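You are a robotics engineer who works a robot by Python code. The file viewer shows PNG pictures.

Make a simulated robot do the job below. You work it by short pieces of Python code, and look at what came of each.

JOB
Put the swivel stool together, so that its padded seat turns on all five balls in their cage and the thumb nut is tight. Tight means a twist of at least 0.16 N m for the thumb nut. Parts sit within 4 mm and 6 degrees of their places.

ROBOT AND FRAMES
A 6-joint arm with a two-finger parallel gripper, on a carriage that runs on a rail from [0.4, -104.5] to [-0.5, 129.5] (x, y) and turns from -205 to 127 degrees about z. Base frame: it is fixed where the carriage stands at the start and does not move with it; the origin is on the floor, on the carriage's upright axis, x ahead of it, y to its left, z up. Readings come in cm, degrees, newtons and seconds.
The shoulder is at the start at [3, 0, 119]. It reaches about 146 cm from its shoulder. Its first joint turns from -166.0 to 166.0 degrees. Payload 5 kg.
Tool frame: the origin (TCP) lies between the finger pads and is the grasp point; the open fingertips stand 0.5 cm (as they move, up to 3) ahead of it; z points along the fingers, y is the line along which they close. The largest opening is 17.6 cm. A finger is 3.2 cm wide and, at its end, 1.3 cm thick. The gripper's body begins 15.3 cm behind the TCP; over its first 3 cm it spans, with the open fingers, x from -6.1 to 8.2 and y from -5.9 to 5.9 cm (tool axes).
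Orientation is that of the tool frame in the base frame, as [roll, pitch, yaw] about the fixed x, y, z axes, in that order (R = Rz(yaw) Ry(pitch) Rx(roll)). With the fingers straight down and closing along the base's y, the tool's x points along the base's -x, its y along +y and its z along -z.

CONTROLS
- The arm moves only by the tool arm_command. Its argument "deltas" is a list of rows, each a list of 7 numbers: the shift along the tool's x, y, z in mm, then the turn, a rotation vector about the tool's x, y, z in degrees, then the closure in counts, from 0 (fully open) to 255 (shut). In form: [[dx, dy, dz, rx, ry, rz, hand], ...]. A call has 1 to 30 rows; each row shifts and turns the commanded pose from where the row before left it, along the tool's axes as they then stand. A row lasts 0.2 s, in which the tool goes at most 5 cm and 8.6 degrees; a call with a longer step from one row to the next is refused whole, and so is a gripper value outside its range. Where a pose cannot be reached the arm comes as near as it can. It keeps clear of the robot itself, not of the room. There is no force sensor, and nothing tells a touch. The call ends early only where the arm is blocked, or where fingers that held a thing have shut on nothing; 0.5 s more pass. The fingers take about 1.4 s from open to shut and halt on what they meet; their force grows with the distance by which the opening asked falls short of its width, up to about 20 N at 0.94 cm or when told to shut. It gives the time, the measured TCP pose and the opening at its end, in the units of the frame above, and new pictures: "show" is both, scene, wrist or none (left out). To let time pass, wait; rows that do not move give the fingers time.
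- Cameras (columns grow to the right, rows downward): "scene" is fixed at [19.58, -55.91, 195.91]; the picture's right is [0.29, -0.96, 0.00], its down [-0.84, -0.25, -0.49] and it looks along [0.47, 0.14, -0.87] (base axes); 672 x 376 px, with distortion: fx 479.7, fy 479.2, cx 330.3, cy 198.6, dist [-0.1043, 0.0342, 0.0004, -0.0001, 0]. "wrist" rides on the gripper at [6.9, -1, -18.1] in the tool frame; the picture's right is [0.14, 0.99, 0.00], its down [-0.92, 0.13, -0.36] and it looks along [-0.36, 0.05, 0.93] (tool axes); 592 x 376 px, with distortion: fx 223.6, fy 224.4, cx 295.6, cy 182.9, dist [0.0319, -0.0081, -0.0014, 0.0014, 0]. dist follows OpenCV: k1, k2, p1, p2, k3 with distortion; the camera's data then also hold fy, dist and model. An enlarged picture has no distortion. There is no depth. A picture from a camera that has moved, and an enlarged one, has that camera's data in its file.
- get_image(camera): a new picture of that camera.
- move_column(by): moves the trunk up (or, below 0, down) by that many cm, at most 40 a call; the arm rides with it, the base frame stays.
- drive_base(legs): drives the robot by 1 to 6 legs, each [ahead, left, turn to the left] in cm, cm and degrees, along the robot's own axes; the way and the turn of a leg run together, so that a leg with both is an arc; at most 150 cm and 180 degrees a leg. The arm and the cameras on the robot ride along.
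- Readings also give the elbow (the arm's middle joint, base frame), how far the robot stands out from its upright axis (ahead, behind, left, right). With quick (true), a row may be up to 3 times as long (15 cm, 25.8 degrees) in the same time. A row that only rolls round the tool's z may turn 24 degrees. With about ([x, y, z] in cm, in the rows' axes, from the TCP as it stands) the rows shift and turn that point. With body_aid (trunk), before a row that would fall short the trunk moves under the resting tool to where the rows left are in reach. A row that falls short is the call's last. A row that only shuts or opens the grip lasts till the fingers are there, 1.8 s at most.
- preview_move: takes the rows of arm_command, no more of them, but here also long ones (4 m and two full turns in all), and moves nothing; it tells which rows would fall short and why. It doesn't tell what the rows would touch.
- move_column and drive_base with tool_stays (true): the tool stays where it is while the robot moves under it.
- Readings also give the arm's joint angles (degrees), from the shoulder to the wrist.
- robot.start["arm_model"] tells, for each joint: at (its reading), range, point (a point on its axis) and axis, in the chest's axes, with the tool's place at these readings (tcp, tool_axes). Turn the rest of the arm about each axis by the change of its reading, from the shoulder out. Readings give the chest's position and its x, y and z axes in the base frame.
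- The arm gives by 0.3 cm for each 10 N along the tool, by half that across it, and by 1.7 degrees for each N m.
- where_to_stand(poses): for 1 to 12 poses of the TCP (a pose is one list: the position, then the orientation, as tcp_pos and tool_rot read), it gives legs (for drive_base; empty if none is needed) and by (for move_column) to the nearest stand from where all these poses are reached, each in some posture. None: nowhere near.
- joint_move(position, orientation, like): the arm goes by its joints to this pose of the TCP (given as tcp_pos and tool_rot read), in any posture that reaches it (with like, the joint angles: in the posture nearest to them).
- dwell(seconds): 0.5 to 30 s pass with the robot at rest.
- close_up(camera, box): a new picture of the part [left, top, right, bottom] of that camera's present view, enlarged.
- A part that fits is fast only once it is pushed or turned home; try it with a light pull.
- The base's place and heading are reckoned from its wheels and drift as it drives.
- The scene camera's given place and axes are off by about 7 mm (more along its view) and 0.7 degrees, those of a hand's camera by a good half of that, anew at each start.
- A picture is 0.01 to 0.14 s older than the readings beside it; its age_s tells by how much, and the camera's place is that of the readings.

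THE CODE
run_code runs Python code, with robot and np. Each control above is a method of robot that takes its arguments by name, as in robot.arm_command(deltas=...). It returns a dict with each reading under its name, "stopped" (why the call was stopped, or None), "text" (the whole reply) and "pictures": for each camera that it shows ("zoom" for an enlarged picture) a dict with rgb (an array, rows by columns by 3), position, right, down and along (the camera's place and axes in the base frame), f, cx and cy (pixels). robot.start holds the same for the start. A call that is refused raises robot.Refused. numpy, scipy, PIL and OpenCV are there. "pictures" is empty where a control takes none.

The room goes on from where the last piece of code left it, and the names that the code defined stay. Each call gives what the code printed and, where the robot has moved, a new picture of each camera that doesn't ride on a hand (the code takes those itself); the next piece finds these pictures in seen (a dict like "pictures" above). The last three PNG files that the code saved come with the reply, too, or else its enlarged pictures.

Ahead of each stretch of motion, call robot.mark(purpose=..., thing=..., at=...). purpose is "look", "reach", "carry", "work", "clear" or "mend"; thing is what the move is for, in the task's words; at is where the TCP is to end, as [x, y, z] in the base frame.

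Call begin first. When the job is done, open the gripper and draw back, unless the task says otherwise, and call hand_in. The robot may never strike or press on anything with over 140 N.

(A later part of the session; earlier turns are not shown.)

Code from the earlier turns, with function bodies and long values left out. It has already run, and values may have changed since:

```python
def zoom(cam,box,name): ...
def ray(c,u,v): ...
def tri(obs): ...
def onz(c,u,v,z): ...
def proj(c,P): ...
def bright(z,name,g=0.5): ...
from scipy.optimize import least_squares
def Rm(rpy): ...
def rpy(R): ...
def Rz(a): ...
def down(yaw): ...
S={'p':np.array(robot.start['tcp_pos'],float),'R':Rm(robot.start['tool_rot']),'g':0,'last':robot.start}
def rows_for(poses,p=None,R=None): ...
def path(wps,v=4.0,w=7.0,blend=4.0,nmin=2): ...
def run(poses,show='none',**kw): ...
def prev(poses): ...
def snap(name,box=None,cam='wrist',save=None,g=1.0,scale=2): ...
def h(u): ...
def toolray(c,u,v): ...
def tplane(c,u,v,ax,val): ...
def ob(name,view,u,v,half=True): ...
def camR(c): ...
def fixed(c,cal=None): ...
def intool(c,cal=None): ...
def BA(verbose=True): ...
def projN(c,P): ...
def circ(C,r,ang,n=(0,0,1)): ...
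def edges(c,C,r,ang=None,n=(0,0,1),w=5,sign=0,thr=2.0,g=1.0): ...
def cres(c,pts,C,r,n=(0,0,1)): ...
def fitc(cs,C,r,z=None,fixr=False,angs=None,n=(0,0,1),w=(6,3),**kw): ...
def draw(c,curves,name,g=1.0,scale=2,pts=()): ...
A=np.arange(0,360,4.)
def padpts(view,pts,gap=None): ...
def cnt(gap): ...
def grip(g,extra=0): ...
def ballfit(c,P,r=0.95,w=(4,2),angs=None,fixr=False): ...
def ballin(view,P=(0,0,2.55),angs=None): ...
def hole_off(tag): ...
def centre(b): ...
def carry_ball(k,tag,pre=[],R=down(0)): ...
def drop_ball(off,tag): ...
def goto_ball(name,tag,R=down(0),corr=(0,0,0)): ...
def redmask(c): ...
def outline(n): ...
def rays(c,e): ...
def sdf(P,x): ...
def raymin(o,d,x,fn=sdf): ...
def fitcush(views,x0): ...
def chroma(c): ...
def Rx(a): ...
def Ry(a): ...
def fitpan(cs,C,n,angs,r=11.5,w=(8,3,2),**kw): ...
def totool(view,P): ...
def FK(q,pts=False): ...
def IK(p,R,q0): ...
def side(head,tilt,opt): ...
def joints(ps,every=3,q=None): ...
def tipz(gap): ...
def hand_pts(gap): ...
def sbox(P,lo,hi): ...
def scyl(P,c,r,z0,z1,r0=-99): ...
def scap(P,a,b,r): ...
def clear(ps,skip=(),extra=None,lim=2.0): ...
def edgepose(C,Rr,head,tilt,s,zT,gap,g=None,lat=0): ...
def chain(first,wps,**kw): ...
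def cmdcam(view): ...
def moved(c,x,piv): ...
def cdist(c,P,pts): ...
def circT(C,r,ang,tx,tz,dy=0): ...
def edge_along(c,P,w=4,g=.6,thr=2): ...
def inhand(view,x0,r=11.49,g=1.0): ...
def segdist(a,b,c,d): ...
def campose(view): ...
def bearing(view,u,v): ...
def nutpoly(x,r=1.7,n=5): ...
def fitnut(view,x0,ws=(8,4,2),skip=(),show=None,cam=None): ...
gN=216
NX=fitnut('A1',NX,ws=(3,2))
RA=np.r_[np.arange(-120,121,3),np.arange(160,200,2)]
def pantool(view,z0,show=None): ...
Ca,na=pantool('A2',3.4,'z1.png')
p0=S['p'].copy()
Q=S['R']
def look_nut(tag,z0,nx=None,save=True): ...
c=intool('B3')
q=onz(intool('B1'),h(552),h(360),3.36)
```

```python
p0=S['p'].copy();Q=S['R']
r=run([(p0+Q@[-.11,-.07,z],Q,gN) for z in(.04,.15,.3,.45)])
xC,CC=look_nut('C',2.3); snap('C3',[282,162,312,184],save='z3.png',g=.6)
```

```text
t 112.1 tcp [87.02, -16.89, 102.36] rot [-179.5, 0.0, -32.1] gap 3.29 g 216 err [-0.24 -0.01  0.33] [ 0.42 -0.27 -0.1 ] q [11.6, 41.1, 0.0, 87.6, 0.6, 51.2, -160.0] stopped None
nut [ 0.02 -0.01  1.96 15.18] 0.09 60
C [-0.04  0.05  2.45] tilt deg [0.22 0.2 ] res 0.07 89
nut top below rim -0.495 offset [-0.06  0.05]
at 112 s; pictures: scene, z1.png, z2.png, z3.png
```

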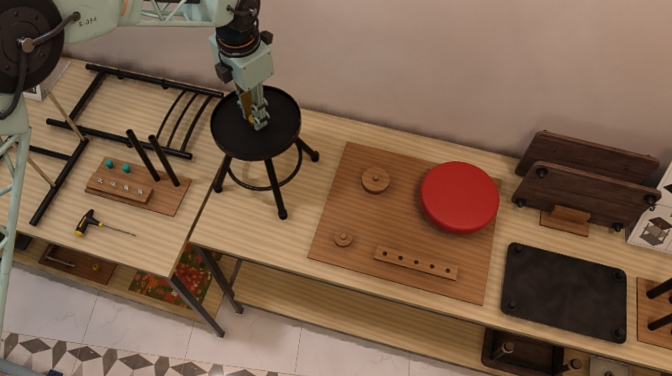

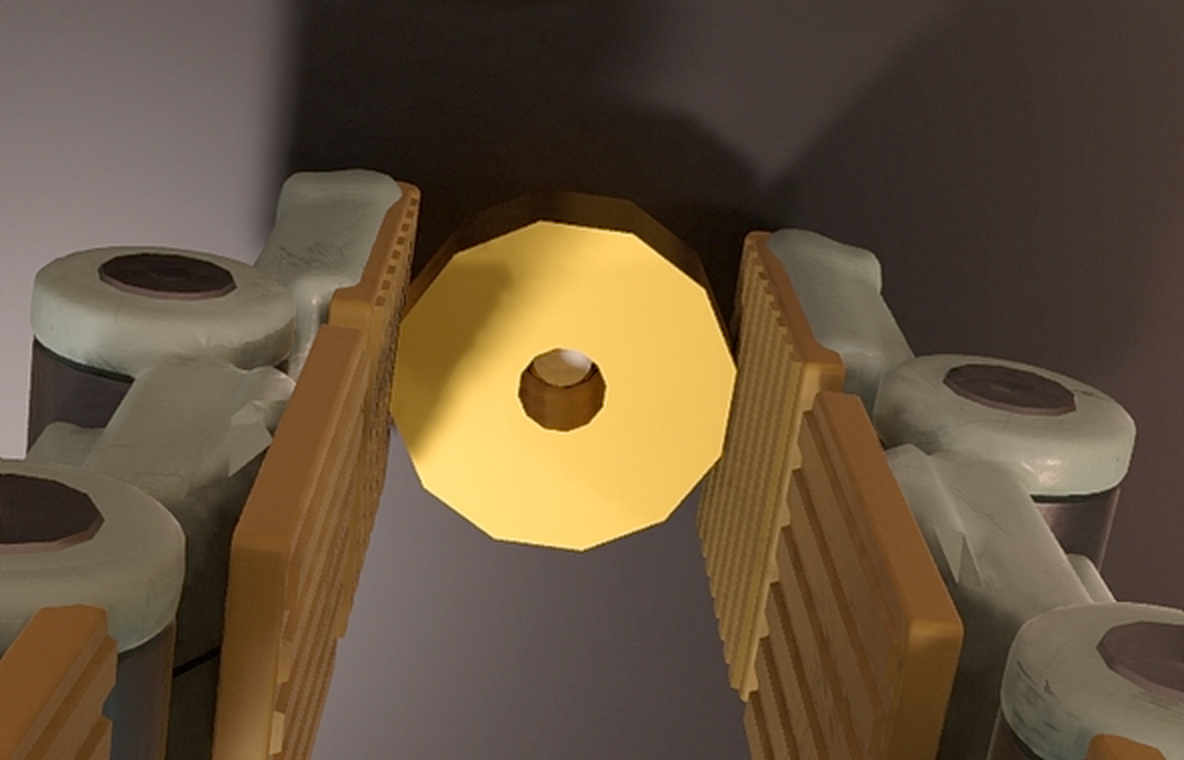

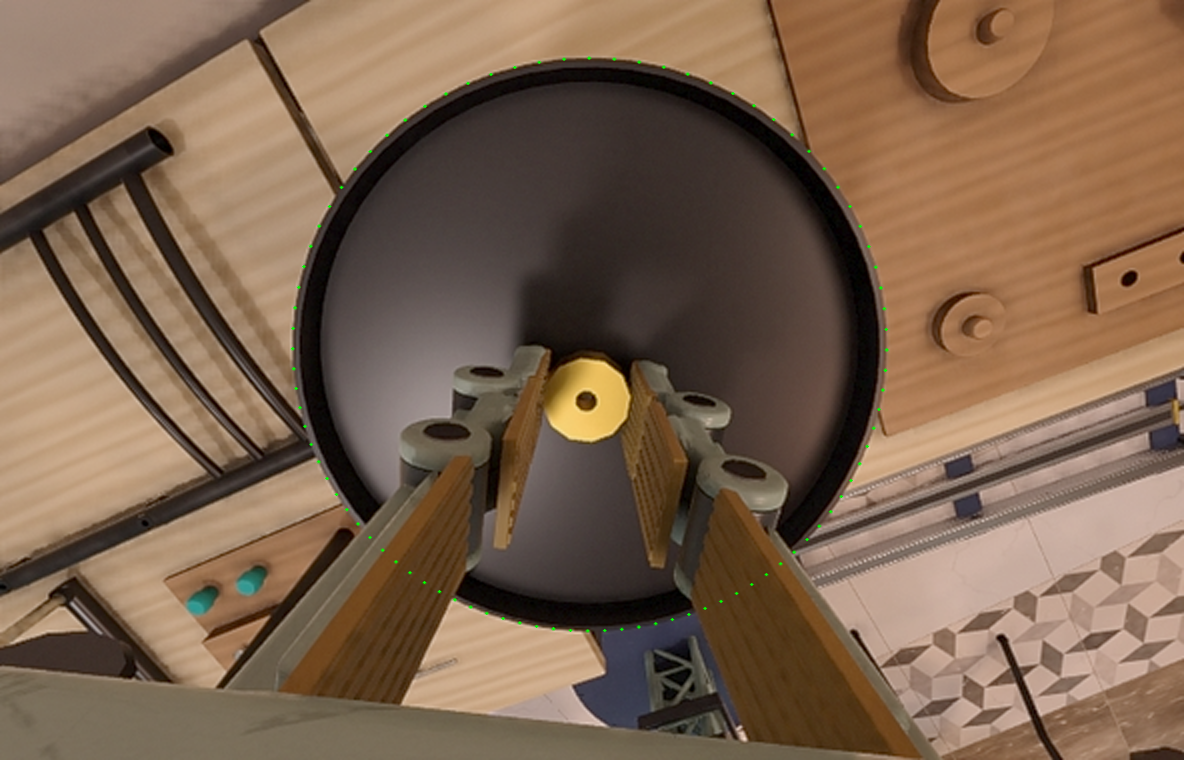

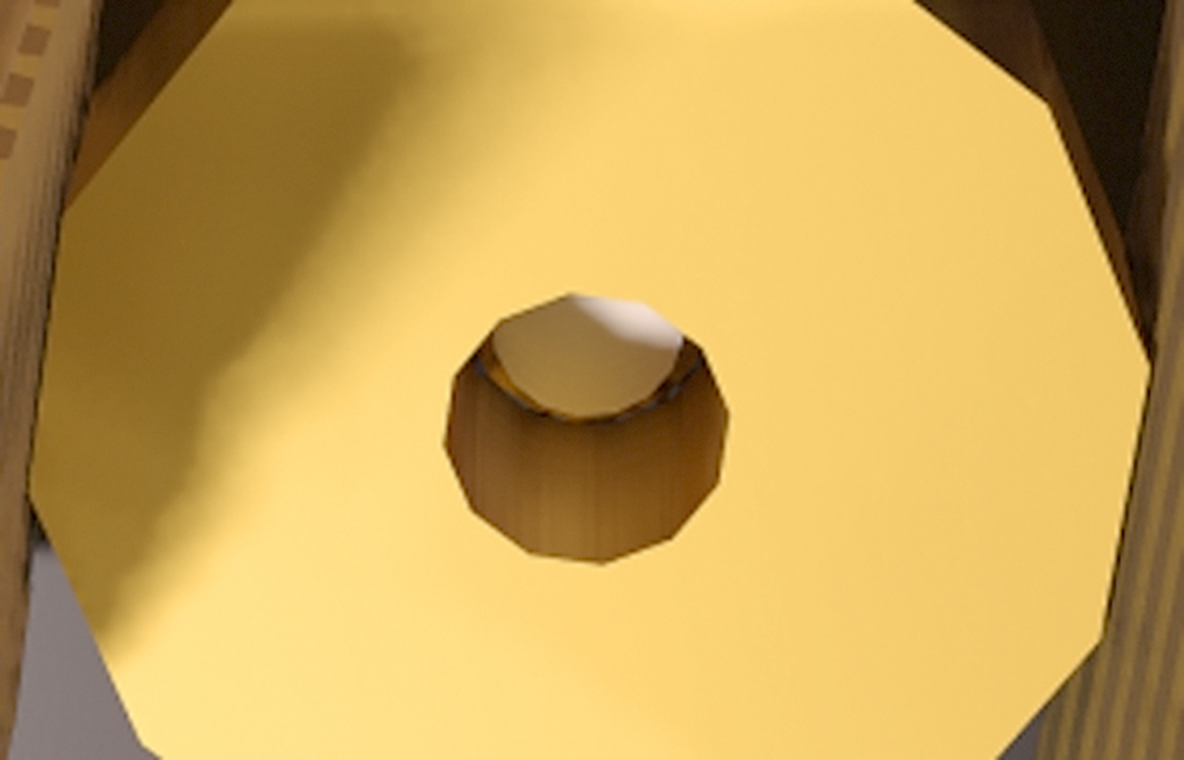

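```python
robot.mark(purpose='work',thing='thumb nut',at=[87.2,-16.9,101.7])
def roll(total,g,step=22,first=None):
    n=int(np.ceil(abs(total)/step)); p,Q=(S['p'],S['R']) if first is None else first[:2]
    return [(p,Q@Rz(total*(i+1)/n),g) for i in range(n)]
_rows_for=rows_for
def rows_for(poses,p=None,R=None):
    return [[0.0 if abs(v)<1e-6 else v for v in row] for row in _rows_for(poses,p,R)]
r=run(roll(168,gN,21))
xD,CD=look_nut('D',2.35); snap('D3',[282,162,312,184],save='z3.png',g=.6)
```

```text
t 114.4 tcp [87.07, -17.07, 102.31] rot [179.8, 0.1, 160.2] gap 3.29 g 216 err [-0.19 -0.19  0.28] [ 0.15 -0.16  0.2 ] q [11.5, 41.2, 0.0, 87.5, 0.2, 51.1, 8.3] stopped None
nut [-0.01 -0.    1.91 14.26] 0.1 60
C [ 0.03 -0.07  2.36] tilt deg [ 0.05 -0.34] res 0.08 96
nut top below rim -0.455 offset [ 0.04 -0.07]
at 114 s; pictures: scene, z1.png, z2.png, z3.png
```

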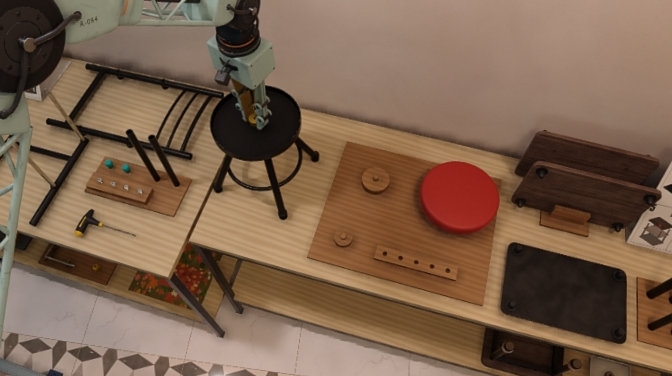

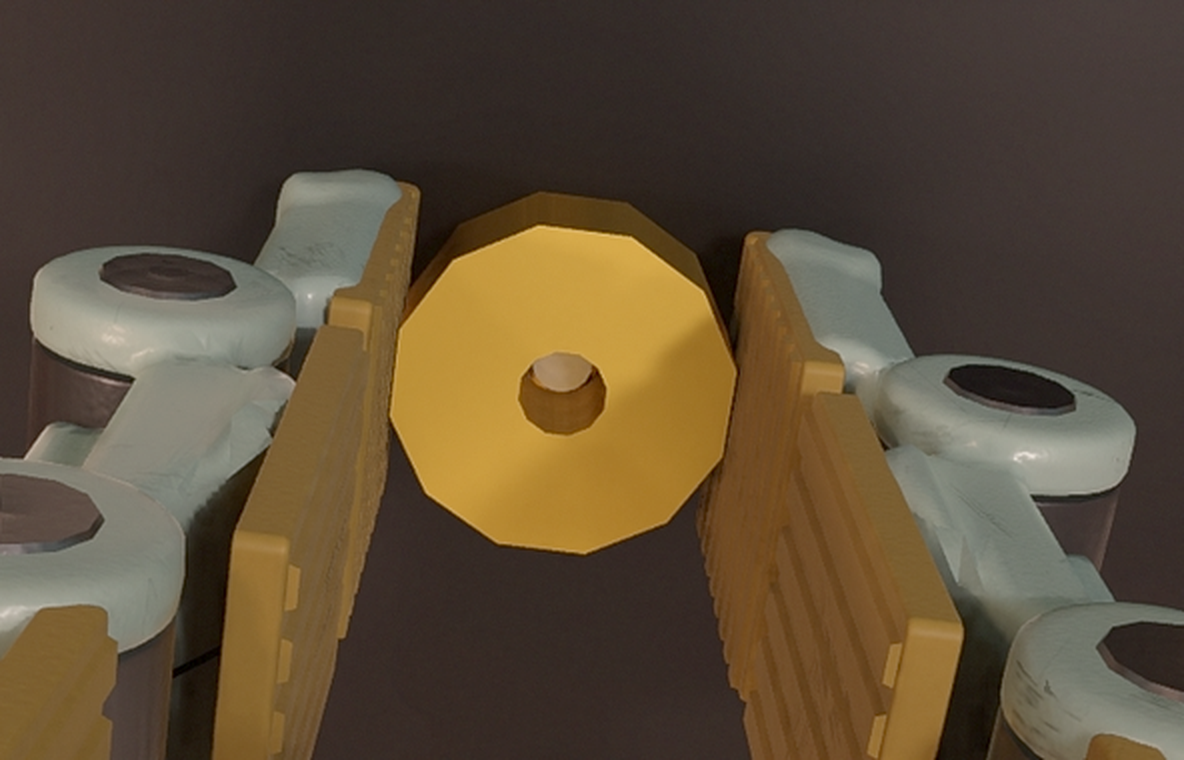

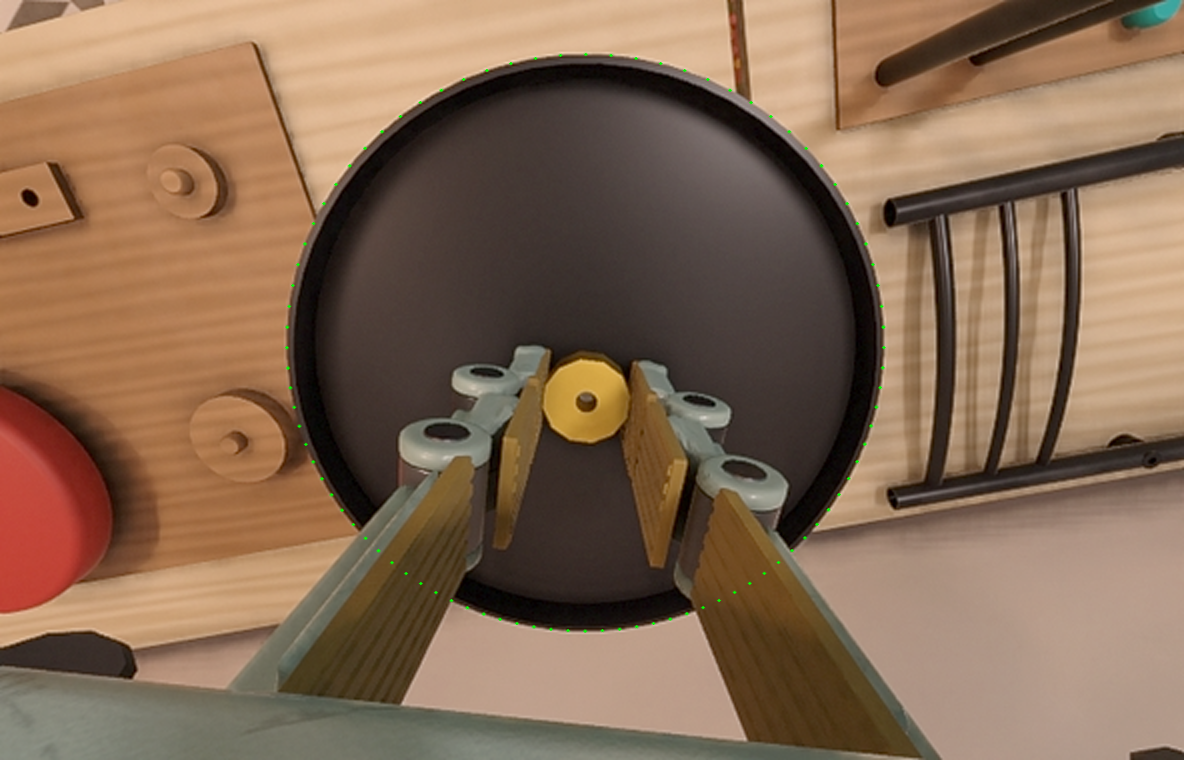

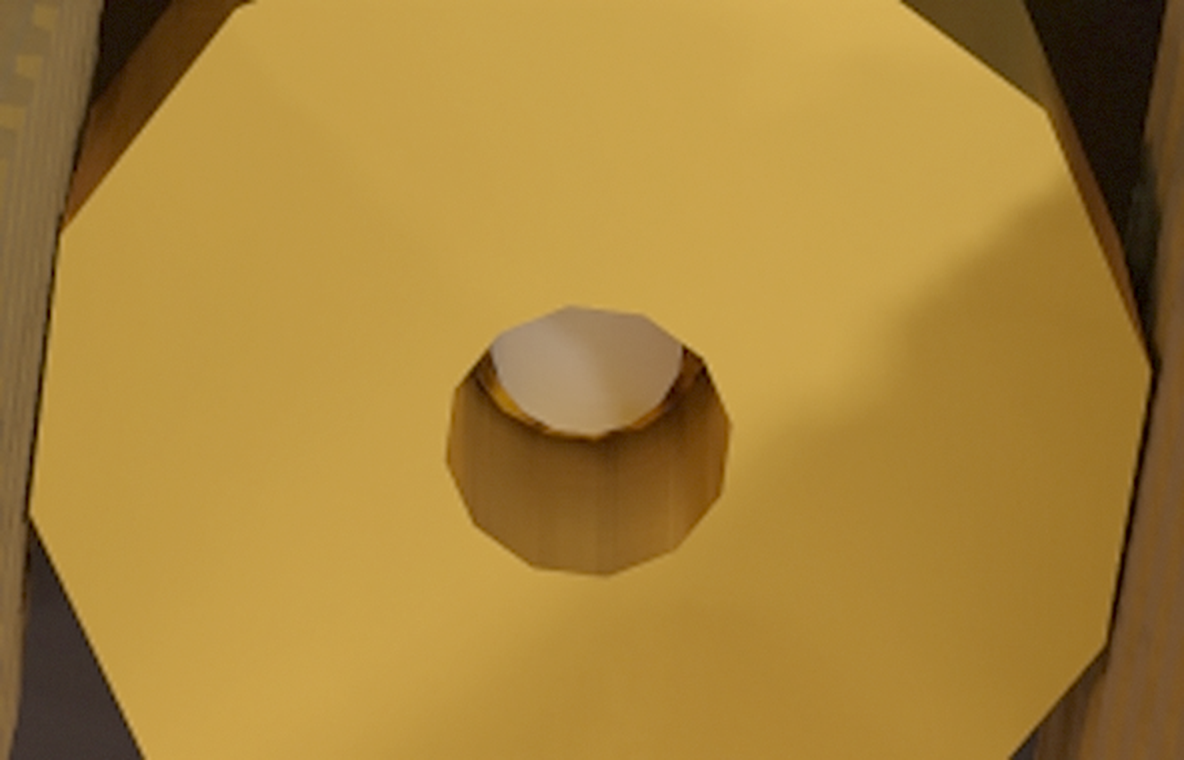

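```python
f=(S['p']+[0,0,-.04],S['R'],gN)
r=run([f]+roll(159,gN,23,f))
xE,CE=look_nut('E',2.3); snap('E3',[282,162,312,184],save='z3.png',g=.6)
```

```text
t 116.8 tcp [87.08, -16.98, 102.24] rot [-179.9, -0.1, 1.3] gap 3.29 g 216 err [-0.18 -0.1   0.25] [ 0.1 -0.1  0.3] q [11.5, 41.2, 0.0, 87.7, 0.1, 51.0, 167.1] stopped None
nut [-0.   -0.    1.87 14.23] 0.1 60
C [0.31 0.16 2.8 ] tilt deg [-5.13 -1.23] res 0.24 82
nut top below rim -0.922 offset [0.31 0.16]
at 117 s; pictures: scene, z1.png, z2.png, z3.png
```

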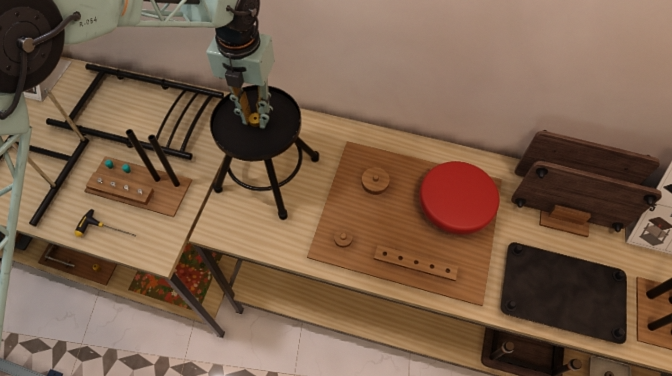

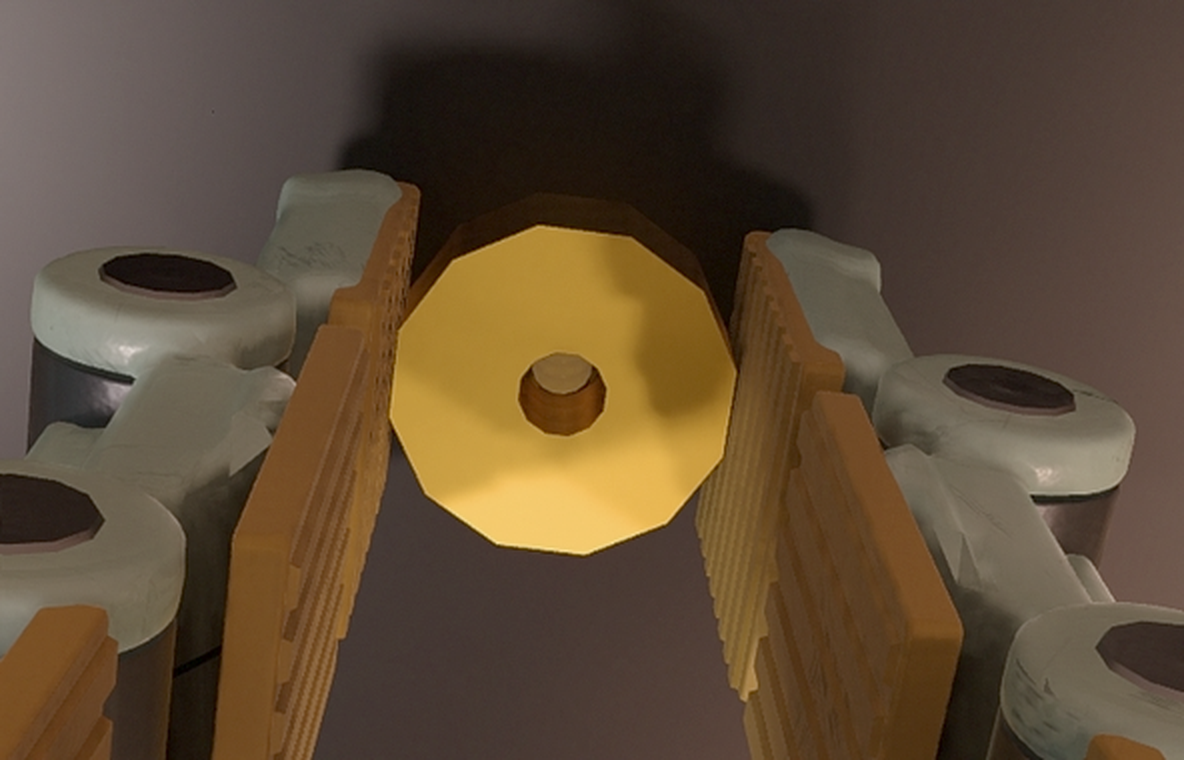

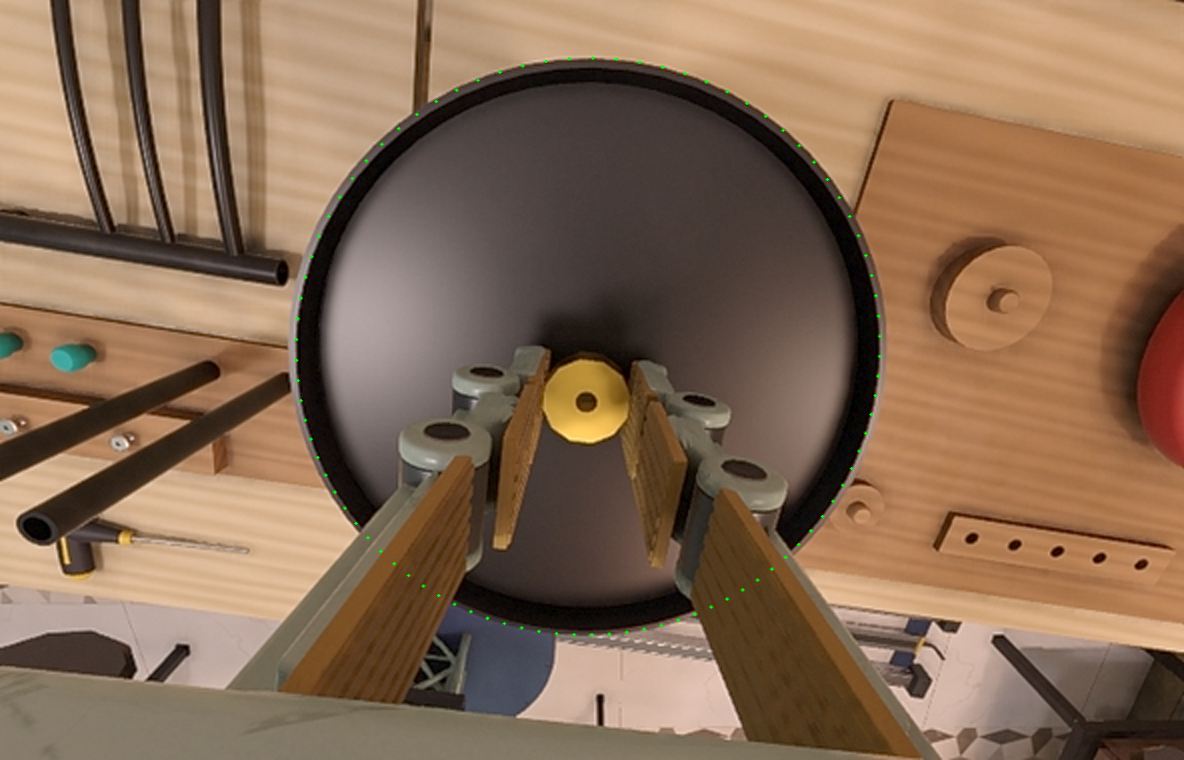

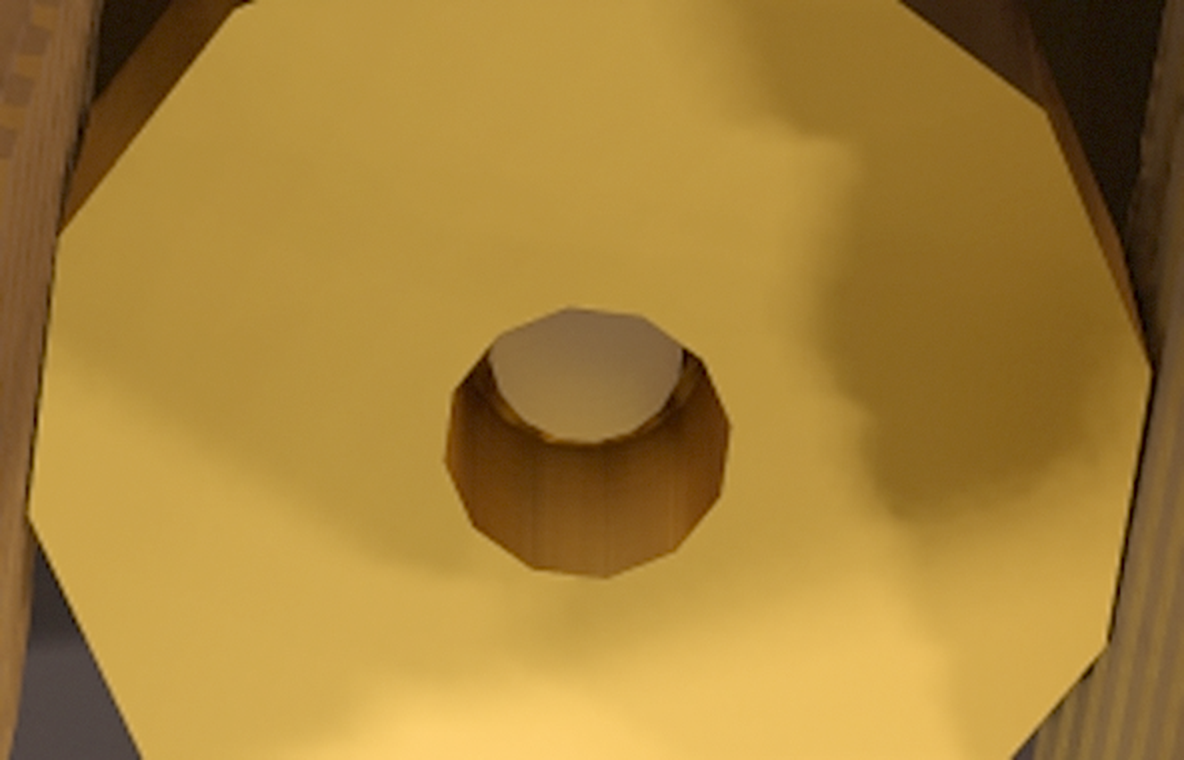

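```python
def pantool(view,z0,show=None):
    n=campose(view)[1].T@[0,0,-1]
    x,m,k=fitc([intool(view)],[0,0,z0],11.49,fixr=True,angs=[RA],sign=1,thr=8,w=(2.2,1.5),n=n)
    print('rim',x[:3],m,k)
    if show: draw(intool(view),[circ(x[:3],11.49,A,n)],show,.7)
    return x[:3],n
for t_,z in(('C',2.45),('D',2.36),('E',2.27)): pantool(t_+'2',z)
gO=cnt(4.5)
def stroke(dz,total=330,back=330,g=None):
    g=gN if g is None else g
    p,Q=S['p'],S['R']; a=[(p,Q,gO)]; a+=roll(-back,gO,23.6,a[-1])
    f=(p+[0,0,-dz],a[-1][1],cnt(3.9)); a+=[f,(f[0],f[1],g)]
    r=run(a)
    if r['stopped']: return r
    return run(roll(total,g,22.1))
r=stroke(0.0)
xF,CF=look_nut('F',2.15,xE); snap('F3',[282,162,312,184],save='z3.png',g=.6)
```

```text
rim [-0.05  0.03  2.45] 0.1 89
rim [ 0.01 -0.09  2.35] 0.09 96
rim [-0.08 -0.    2.28] 0.09 69
t 122.4 tcp [87.11, -16.97, 102.26] rot [-179.9, -0.2, -28.7] gap 3.29 g 216 err [-0.15 -0.09  0.27] [-0.01 -0.22  0.3 ] q [11.5, 41.2, 0.0, 87.6, 0.1, 50.9, -162.8] stopped None
t 127.0 tcp [87.04, -17.07, 102.08] rot [-179.8, 0.0, 1.2] gap 3.29 g 216 err [-0.22 -0.19  0.09] [0.2 0.  0.2] q [11.5, 41.3, 0.0, 87.5, 0.1, 51.1, 167.3] stopped None
nut [-0.04 -0.    1.9  14.2 ] 0.09 60
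rim [-0.14 -0.    2.18] 0.08 67
nut top below rim -0.276 offset [-0.09  0.  ]
at 127 s; pictures: scene, z1.png, z2.png, z3.png
```

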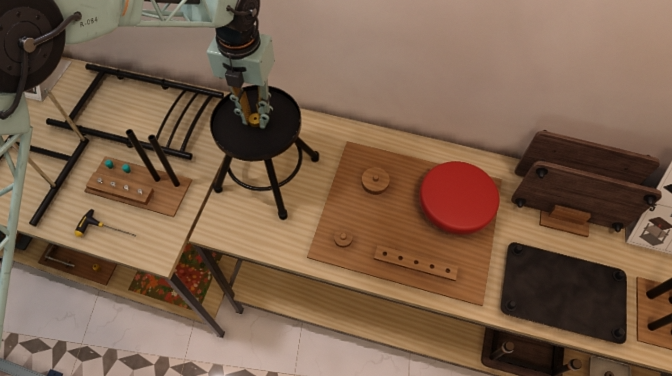

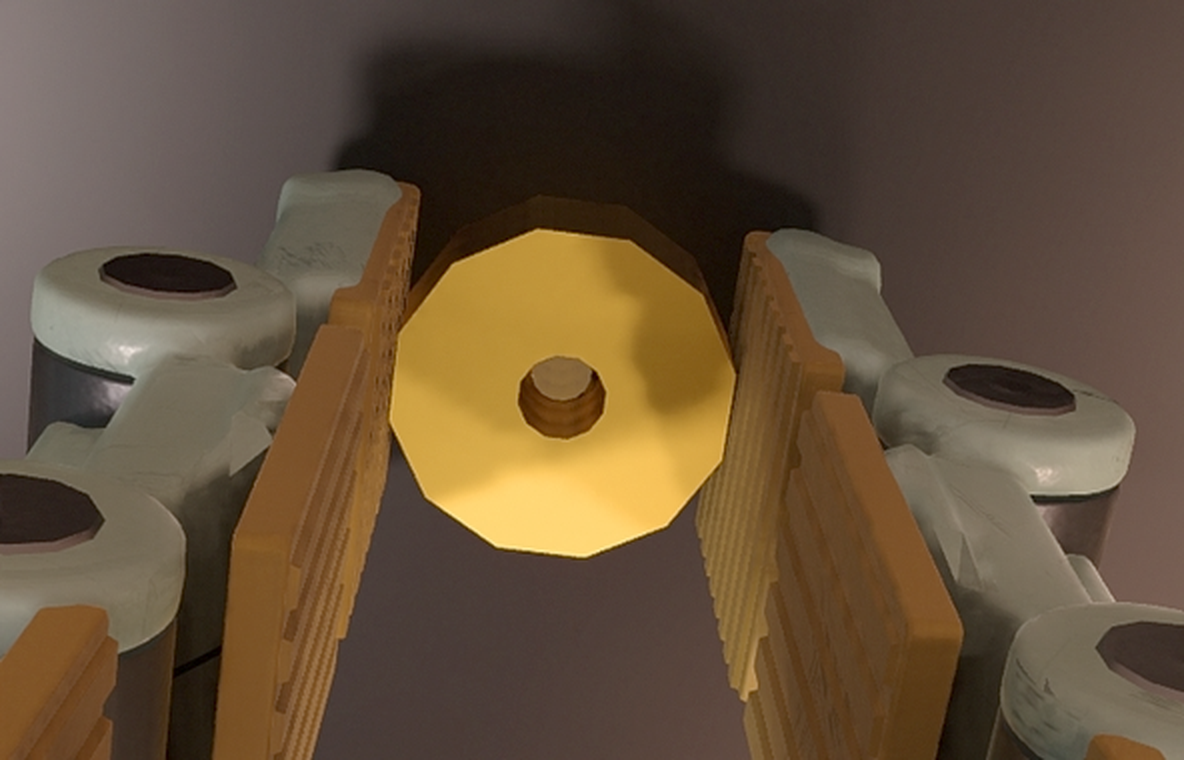

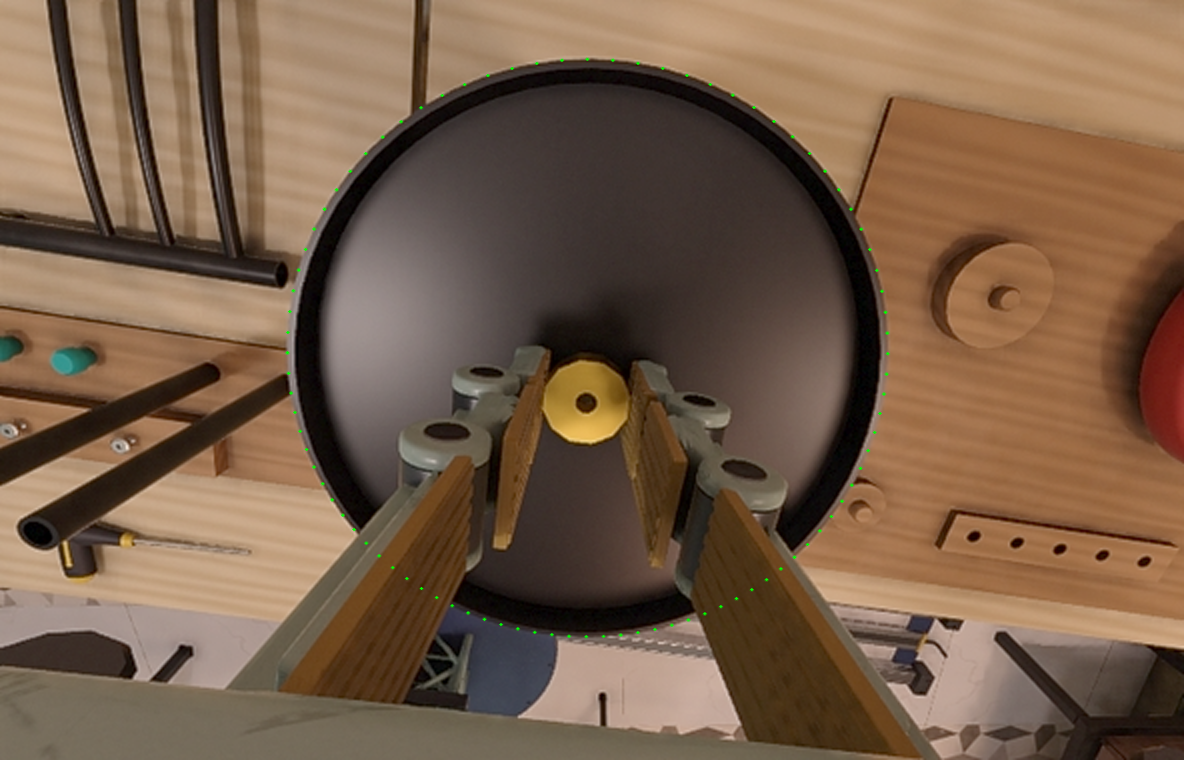

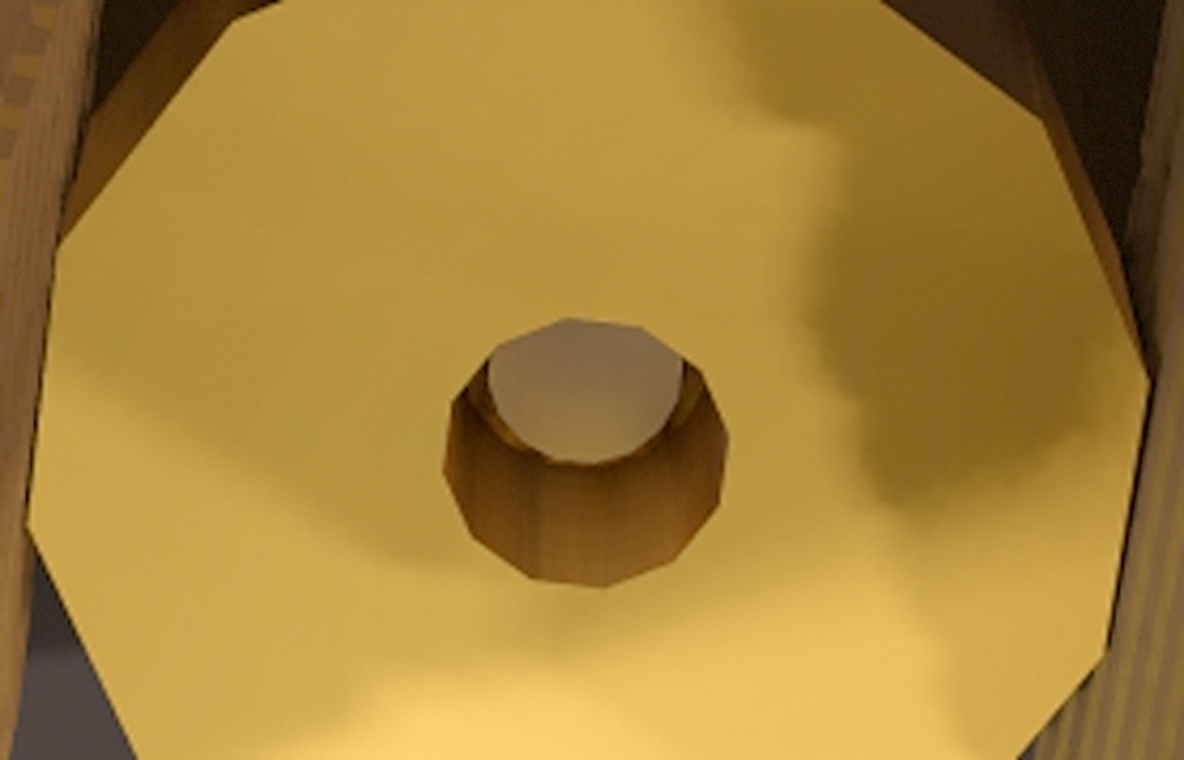

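```python
r=stroke(0.13)
xG,CG=look_nut('G',2.06,xF); snap('G3',[282,162,312,184],save='z3.png',g=.6); snap('Gs',[195,85,335,230],cam='scene',save='z2.png')
```

```text
t 132.4 tcp [87.06, -17.01, 102.13] rot [-179.6, -0.1, -28.8] gap 3.29 g 216 err [-0.2  -0.13  0.27] [ 0.3  -0.28  0.2 ] q [11.6, 41.2, 0.0, 87.5, 0.3, 51.2, -162.9] stopped None
t 136.6 tcp [87.11, -16.95, 102.21] rot [-180.0, -0.2, 1.0] gap 3.29 g 216 err [-0.15 -0.07  0.35] [ 0.  -0.2 -0. ] q [11.5, 41.3, 0.0, 87.6, 0.1, 50.9, 167.4] stopped None
nut [-0.03 -0.01  2.   14.03] 0.1 60
rim [-0.13 -0.    2.19] 0.08 70
nut top below rim -0.183 offset [-0.1  0. ]
at 137 s; pictures: scene, z1.png, z3.png, z2.png
```

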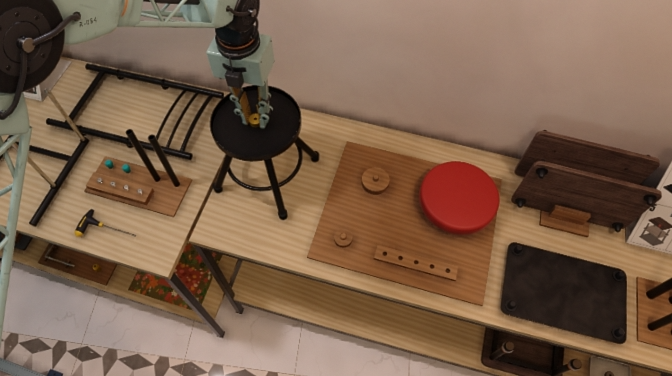

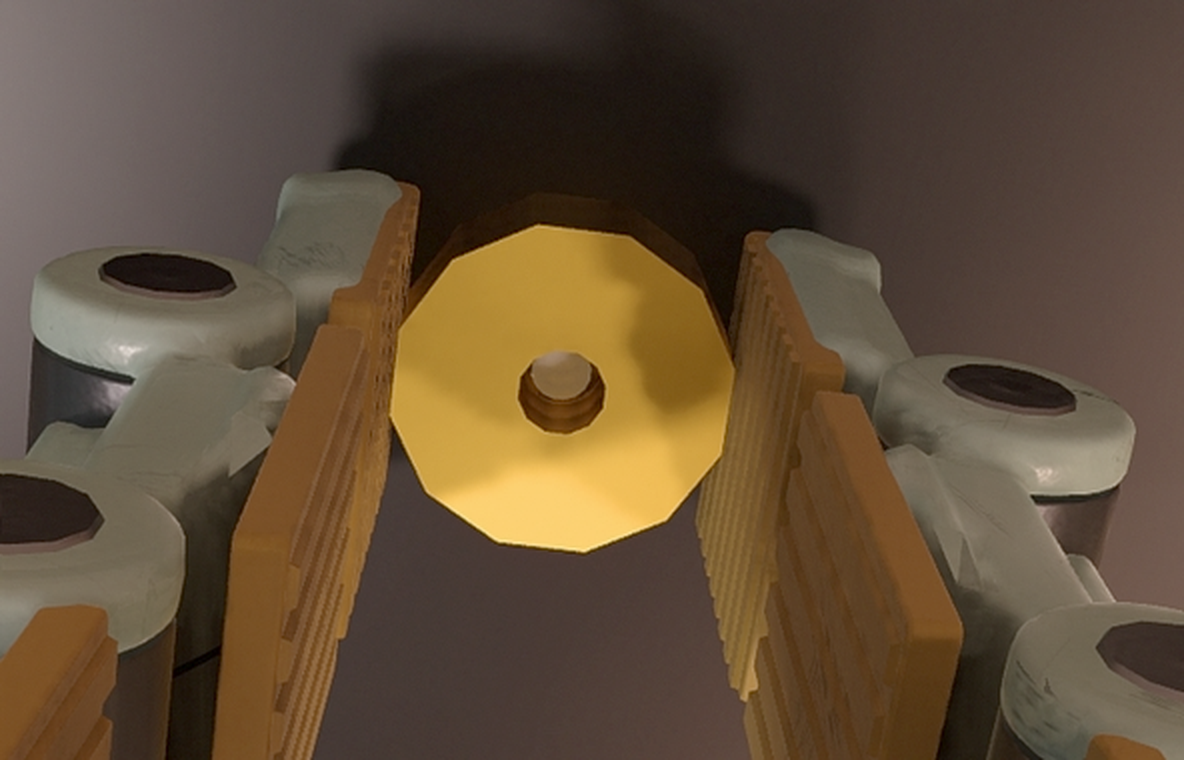

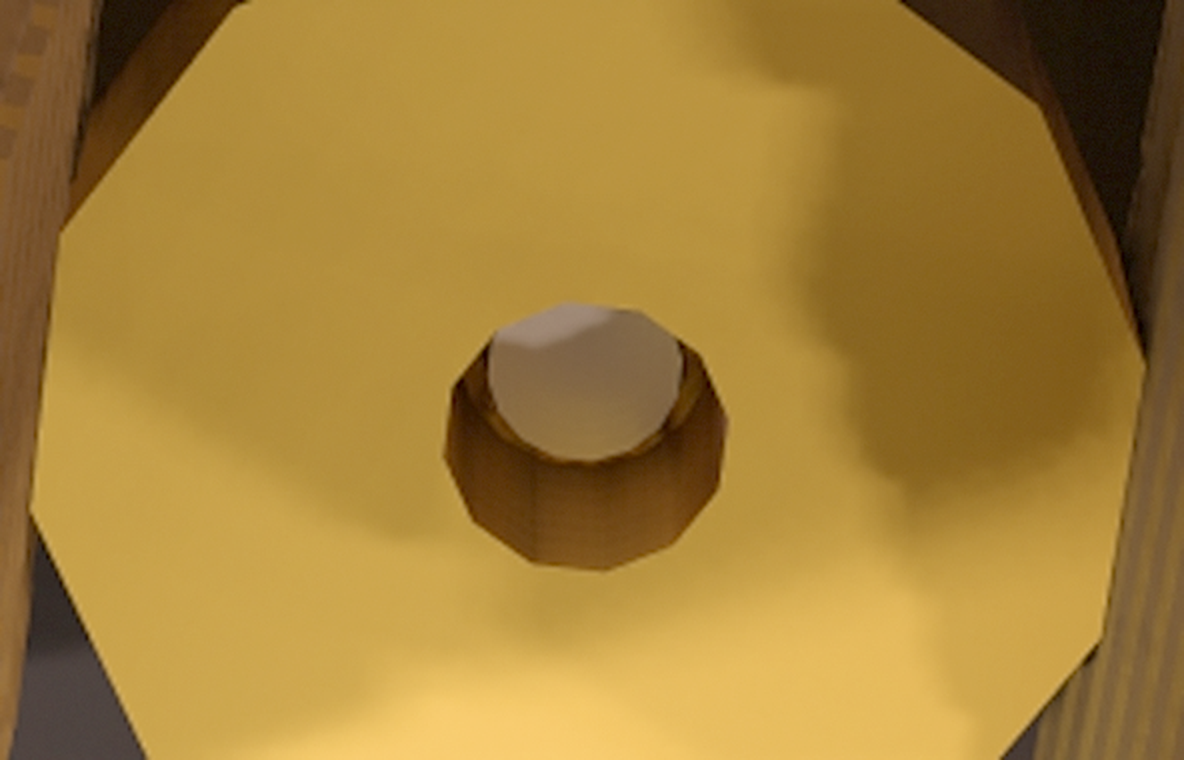

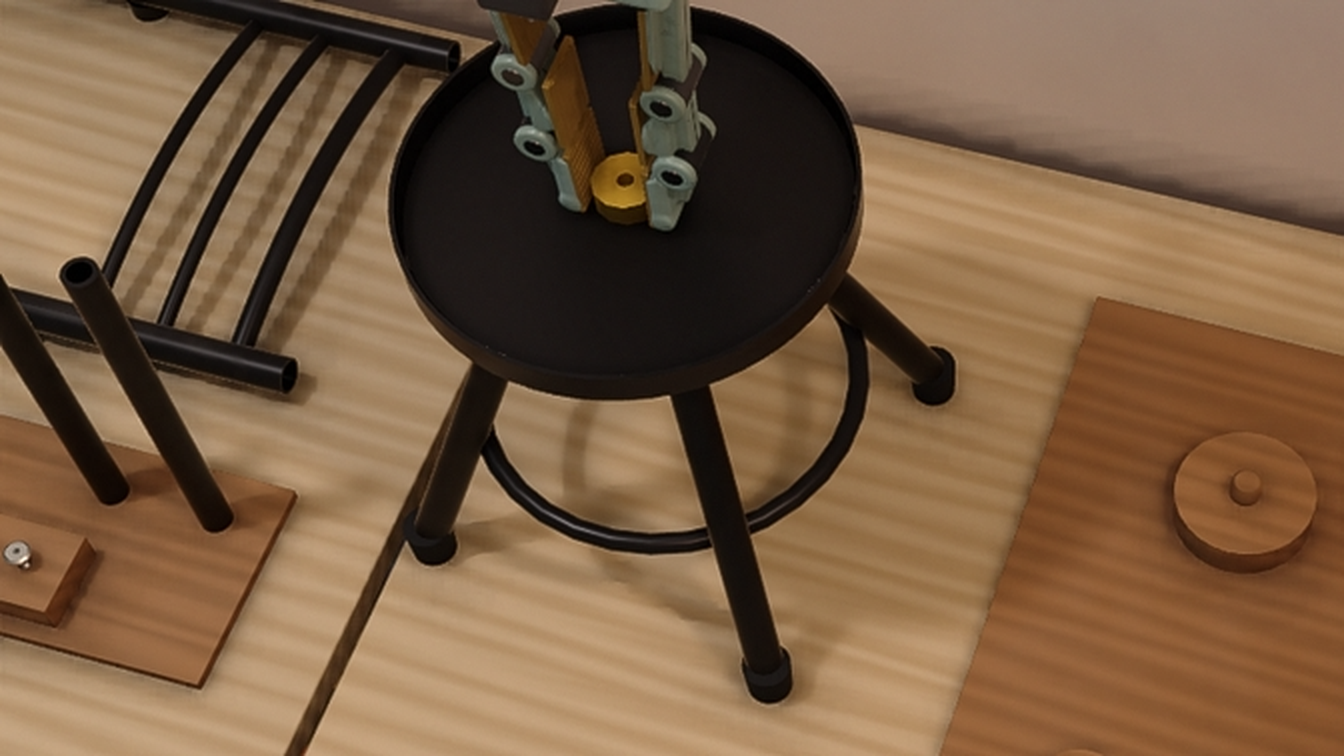

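```python
def tipdepth(tag,x,d0):
    c=intool(tag+'3'); y=np.array([d0,.3])
    for ww in(8,4):
        e=edges(c,[x[0],x[1],x[2]+y[0]],y[1],np.arange(95,266,5),w=ww,sign=-1,g=.6,thr=.8)
        s=least_squares(lambda y:cres(c,e,np.array([x[0],x[1],x[2]+y[0]]),y[1]),y,loss='cauchy',f_scale=.7); y=s.x
    print(tag,'tip below nut top',y.round(3)); return y[0]
for t_,x,d in(('C',xC,1.05),('D',xD,1.02),('E',xE,.97),('F',xF,.85),('G',xG,.74)): tipdepth(t_,x,d)
```

```text
C tip below nut top [0.98 0.3 ]
D tip below nut top [0.94 0.3 ]
E tip below nut top [0.87 0.3 ]
F tip below nut top [0.77 0.3 ]
G tip below nut top [0.65 0.3 ]
at 137 s; pictures: none, as the robot has not moved
```

```python
r=stroke(0.15)
xH,CH_=look_nut('H',2.05,xG); snap('H3',[282,162,312,184],save='z3.png',g=.6); snap('Hs',[195,85,335,230],cam='scene',save='z2.png'); tipdepth('H',xH,.55)
```

```text
t 142.3 tcp [87.12, -17.06, 102.05] rot [-179.7, 0.2, -28.7] gap 3.29 g 216 err [-0.14 -0.18  0.34] [0.36 0.03 0.3 ] q [11.6, 41.4, 0.0, 87.4, 0.5, 51.2, -163.2] stopped None
t 146.9 tcp [87.09, -16.97, 101.87] rot [-179.9, -0.3, 1.1] gap 3.29 g 216 err [-0.17 -0.09  0.16] [ 0.11 -0.3   0.1 ] q [11.5, 41.3, 0.0, 87.8, 0.2, 50.6, 167.4] stopped None
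nut [-0.03 -0.    1.86 14.3 ] 0.09 60
rim [-0.07  0.01  2.1 ] 0.23 55
nut top below rim -0.232 offset [-0.04  0.01]
H tip below nut top [0.53 0.3 ]
at 147 s; pictures: scene, z1.png, z3.png, z2.png
```

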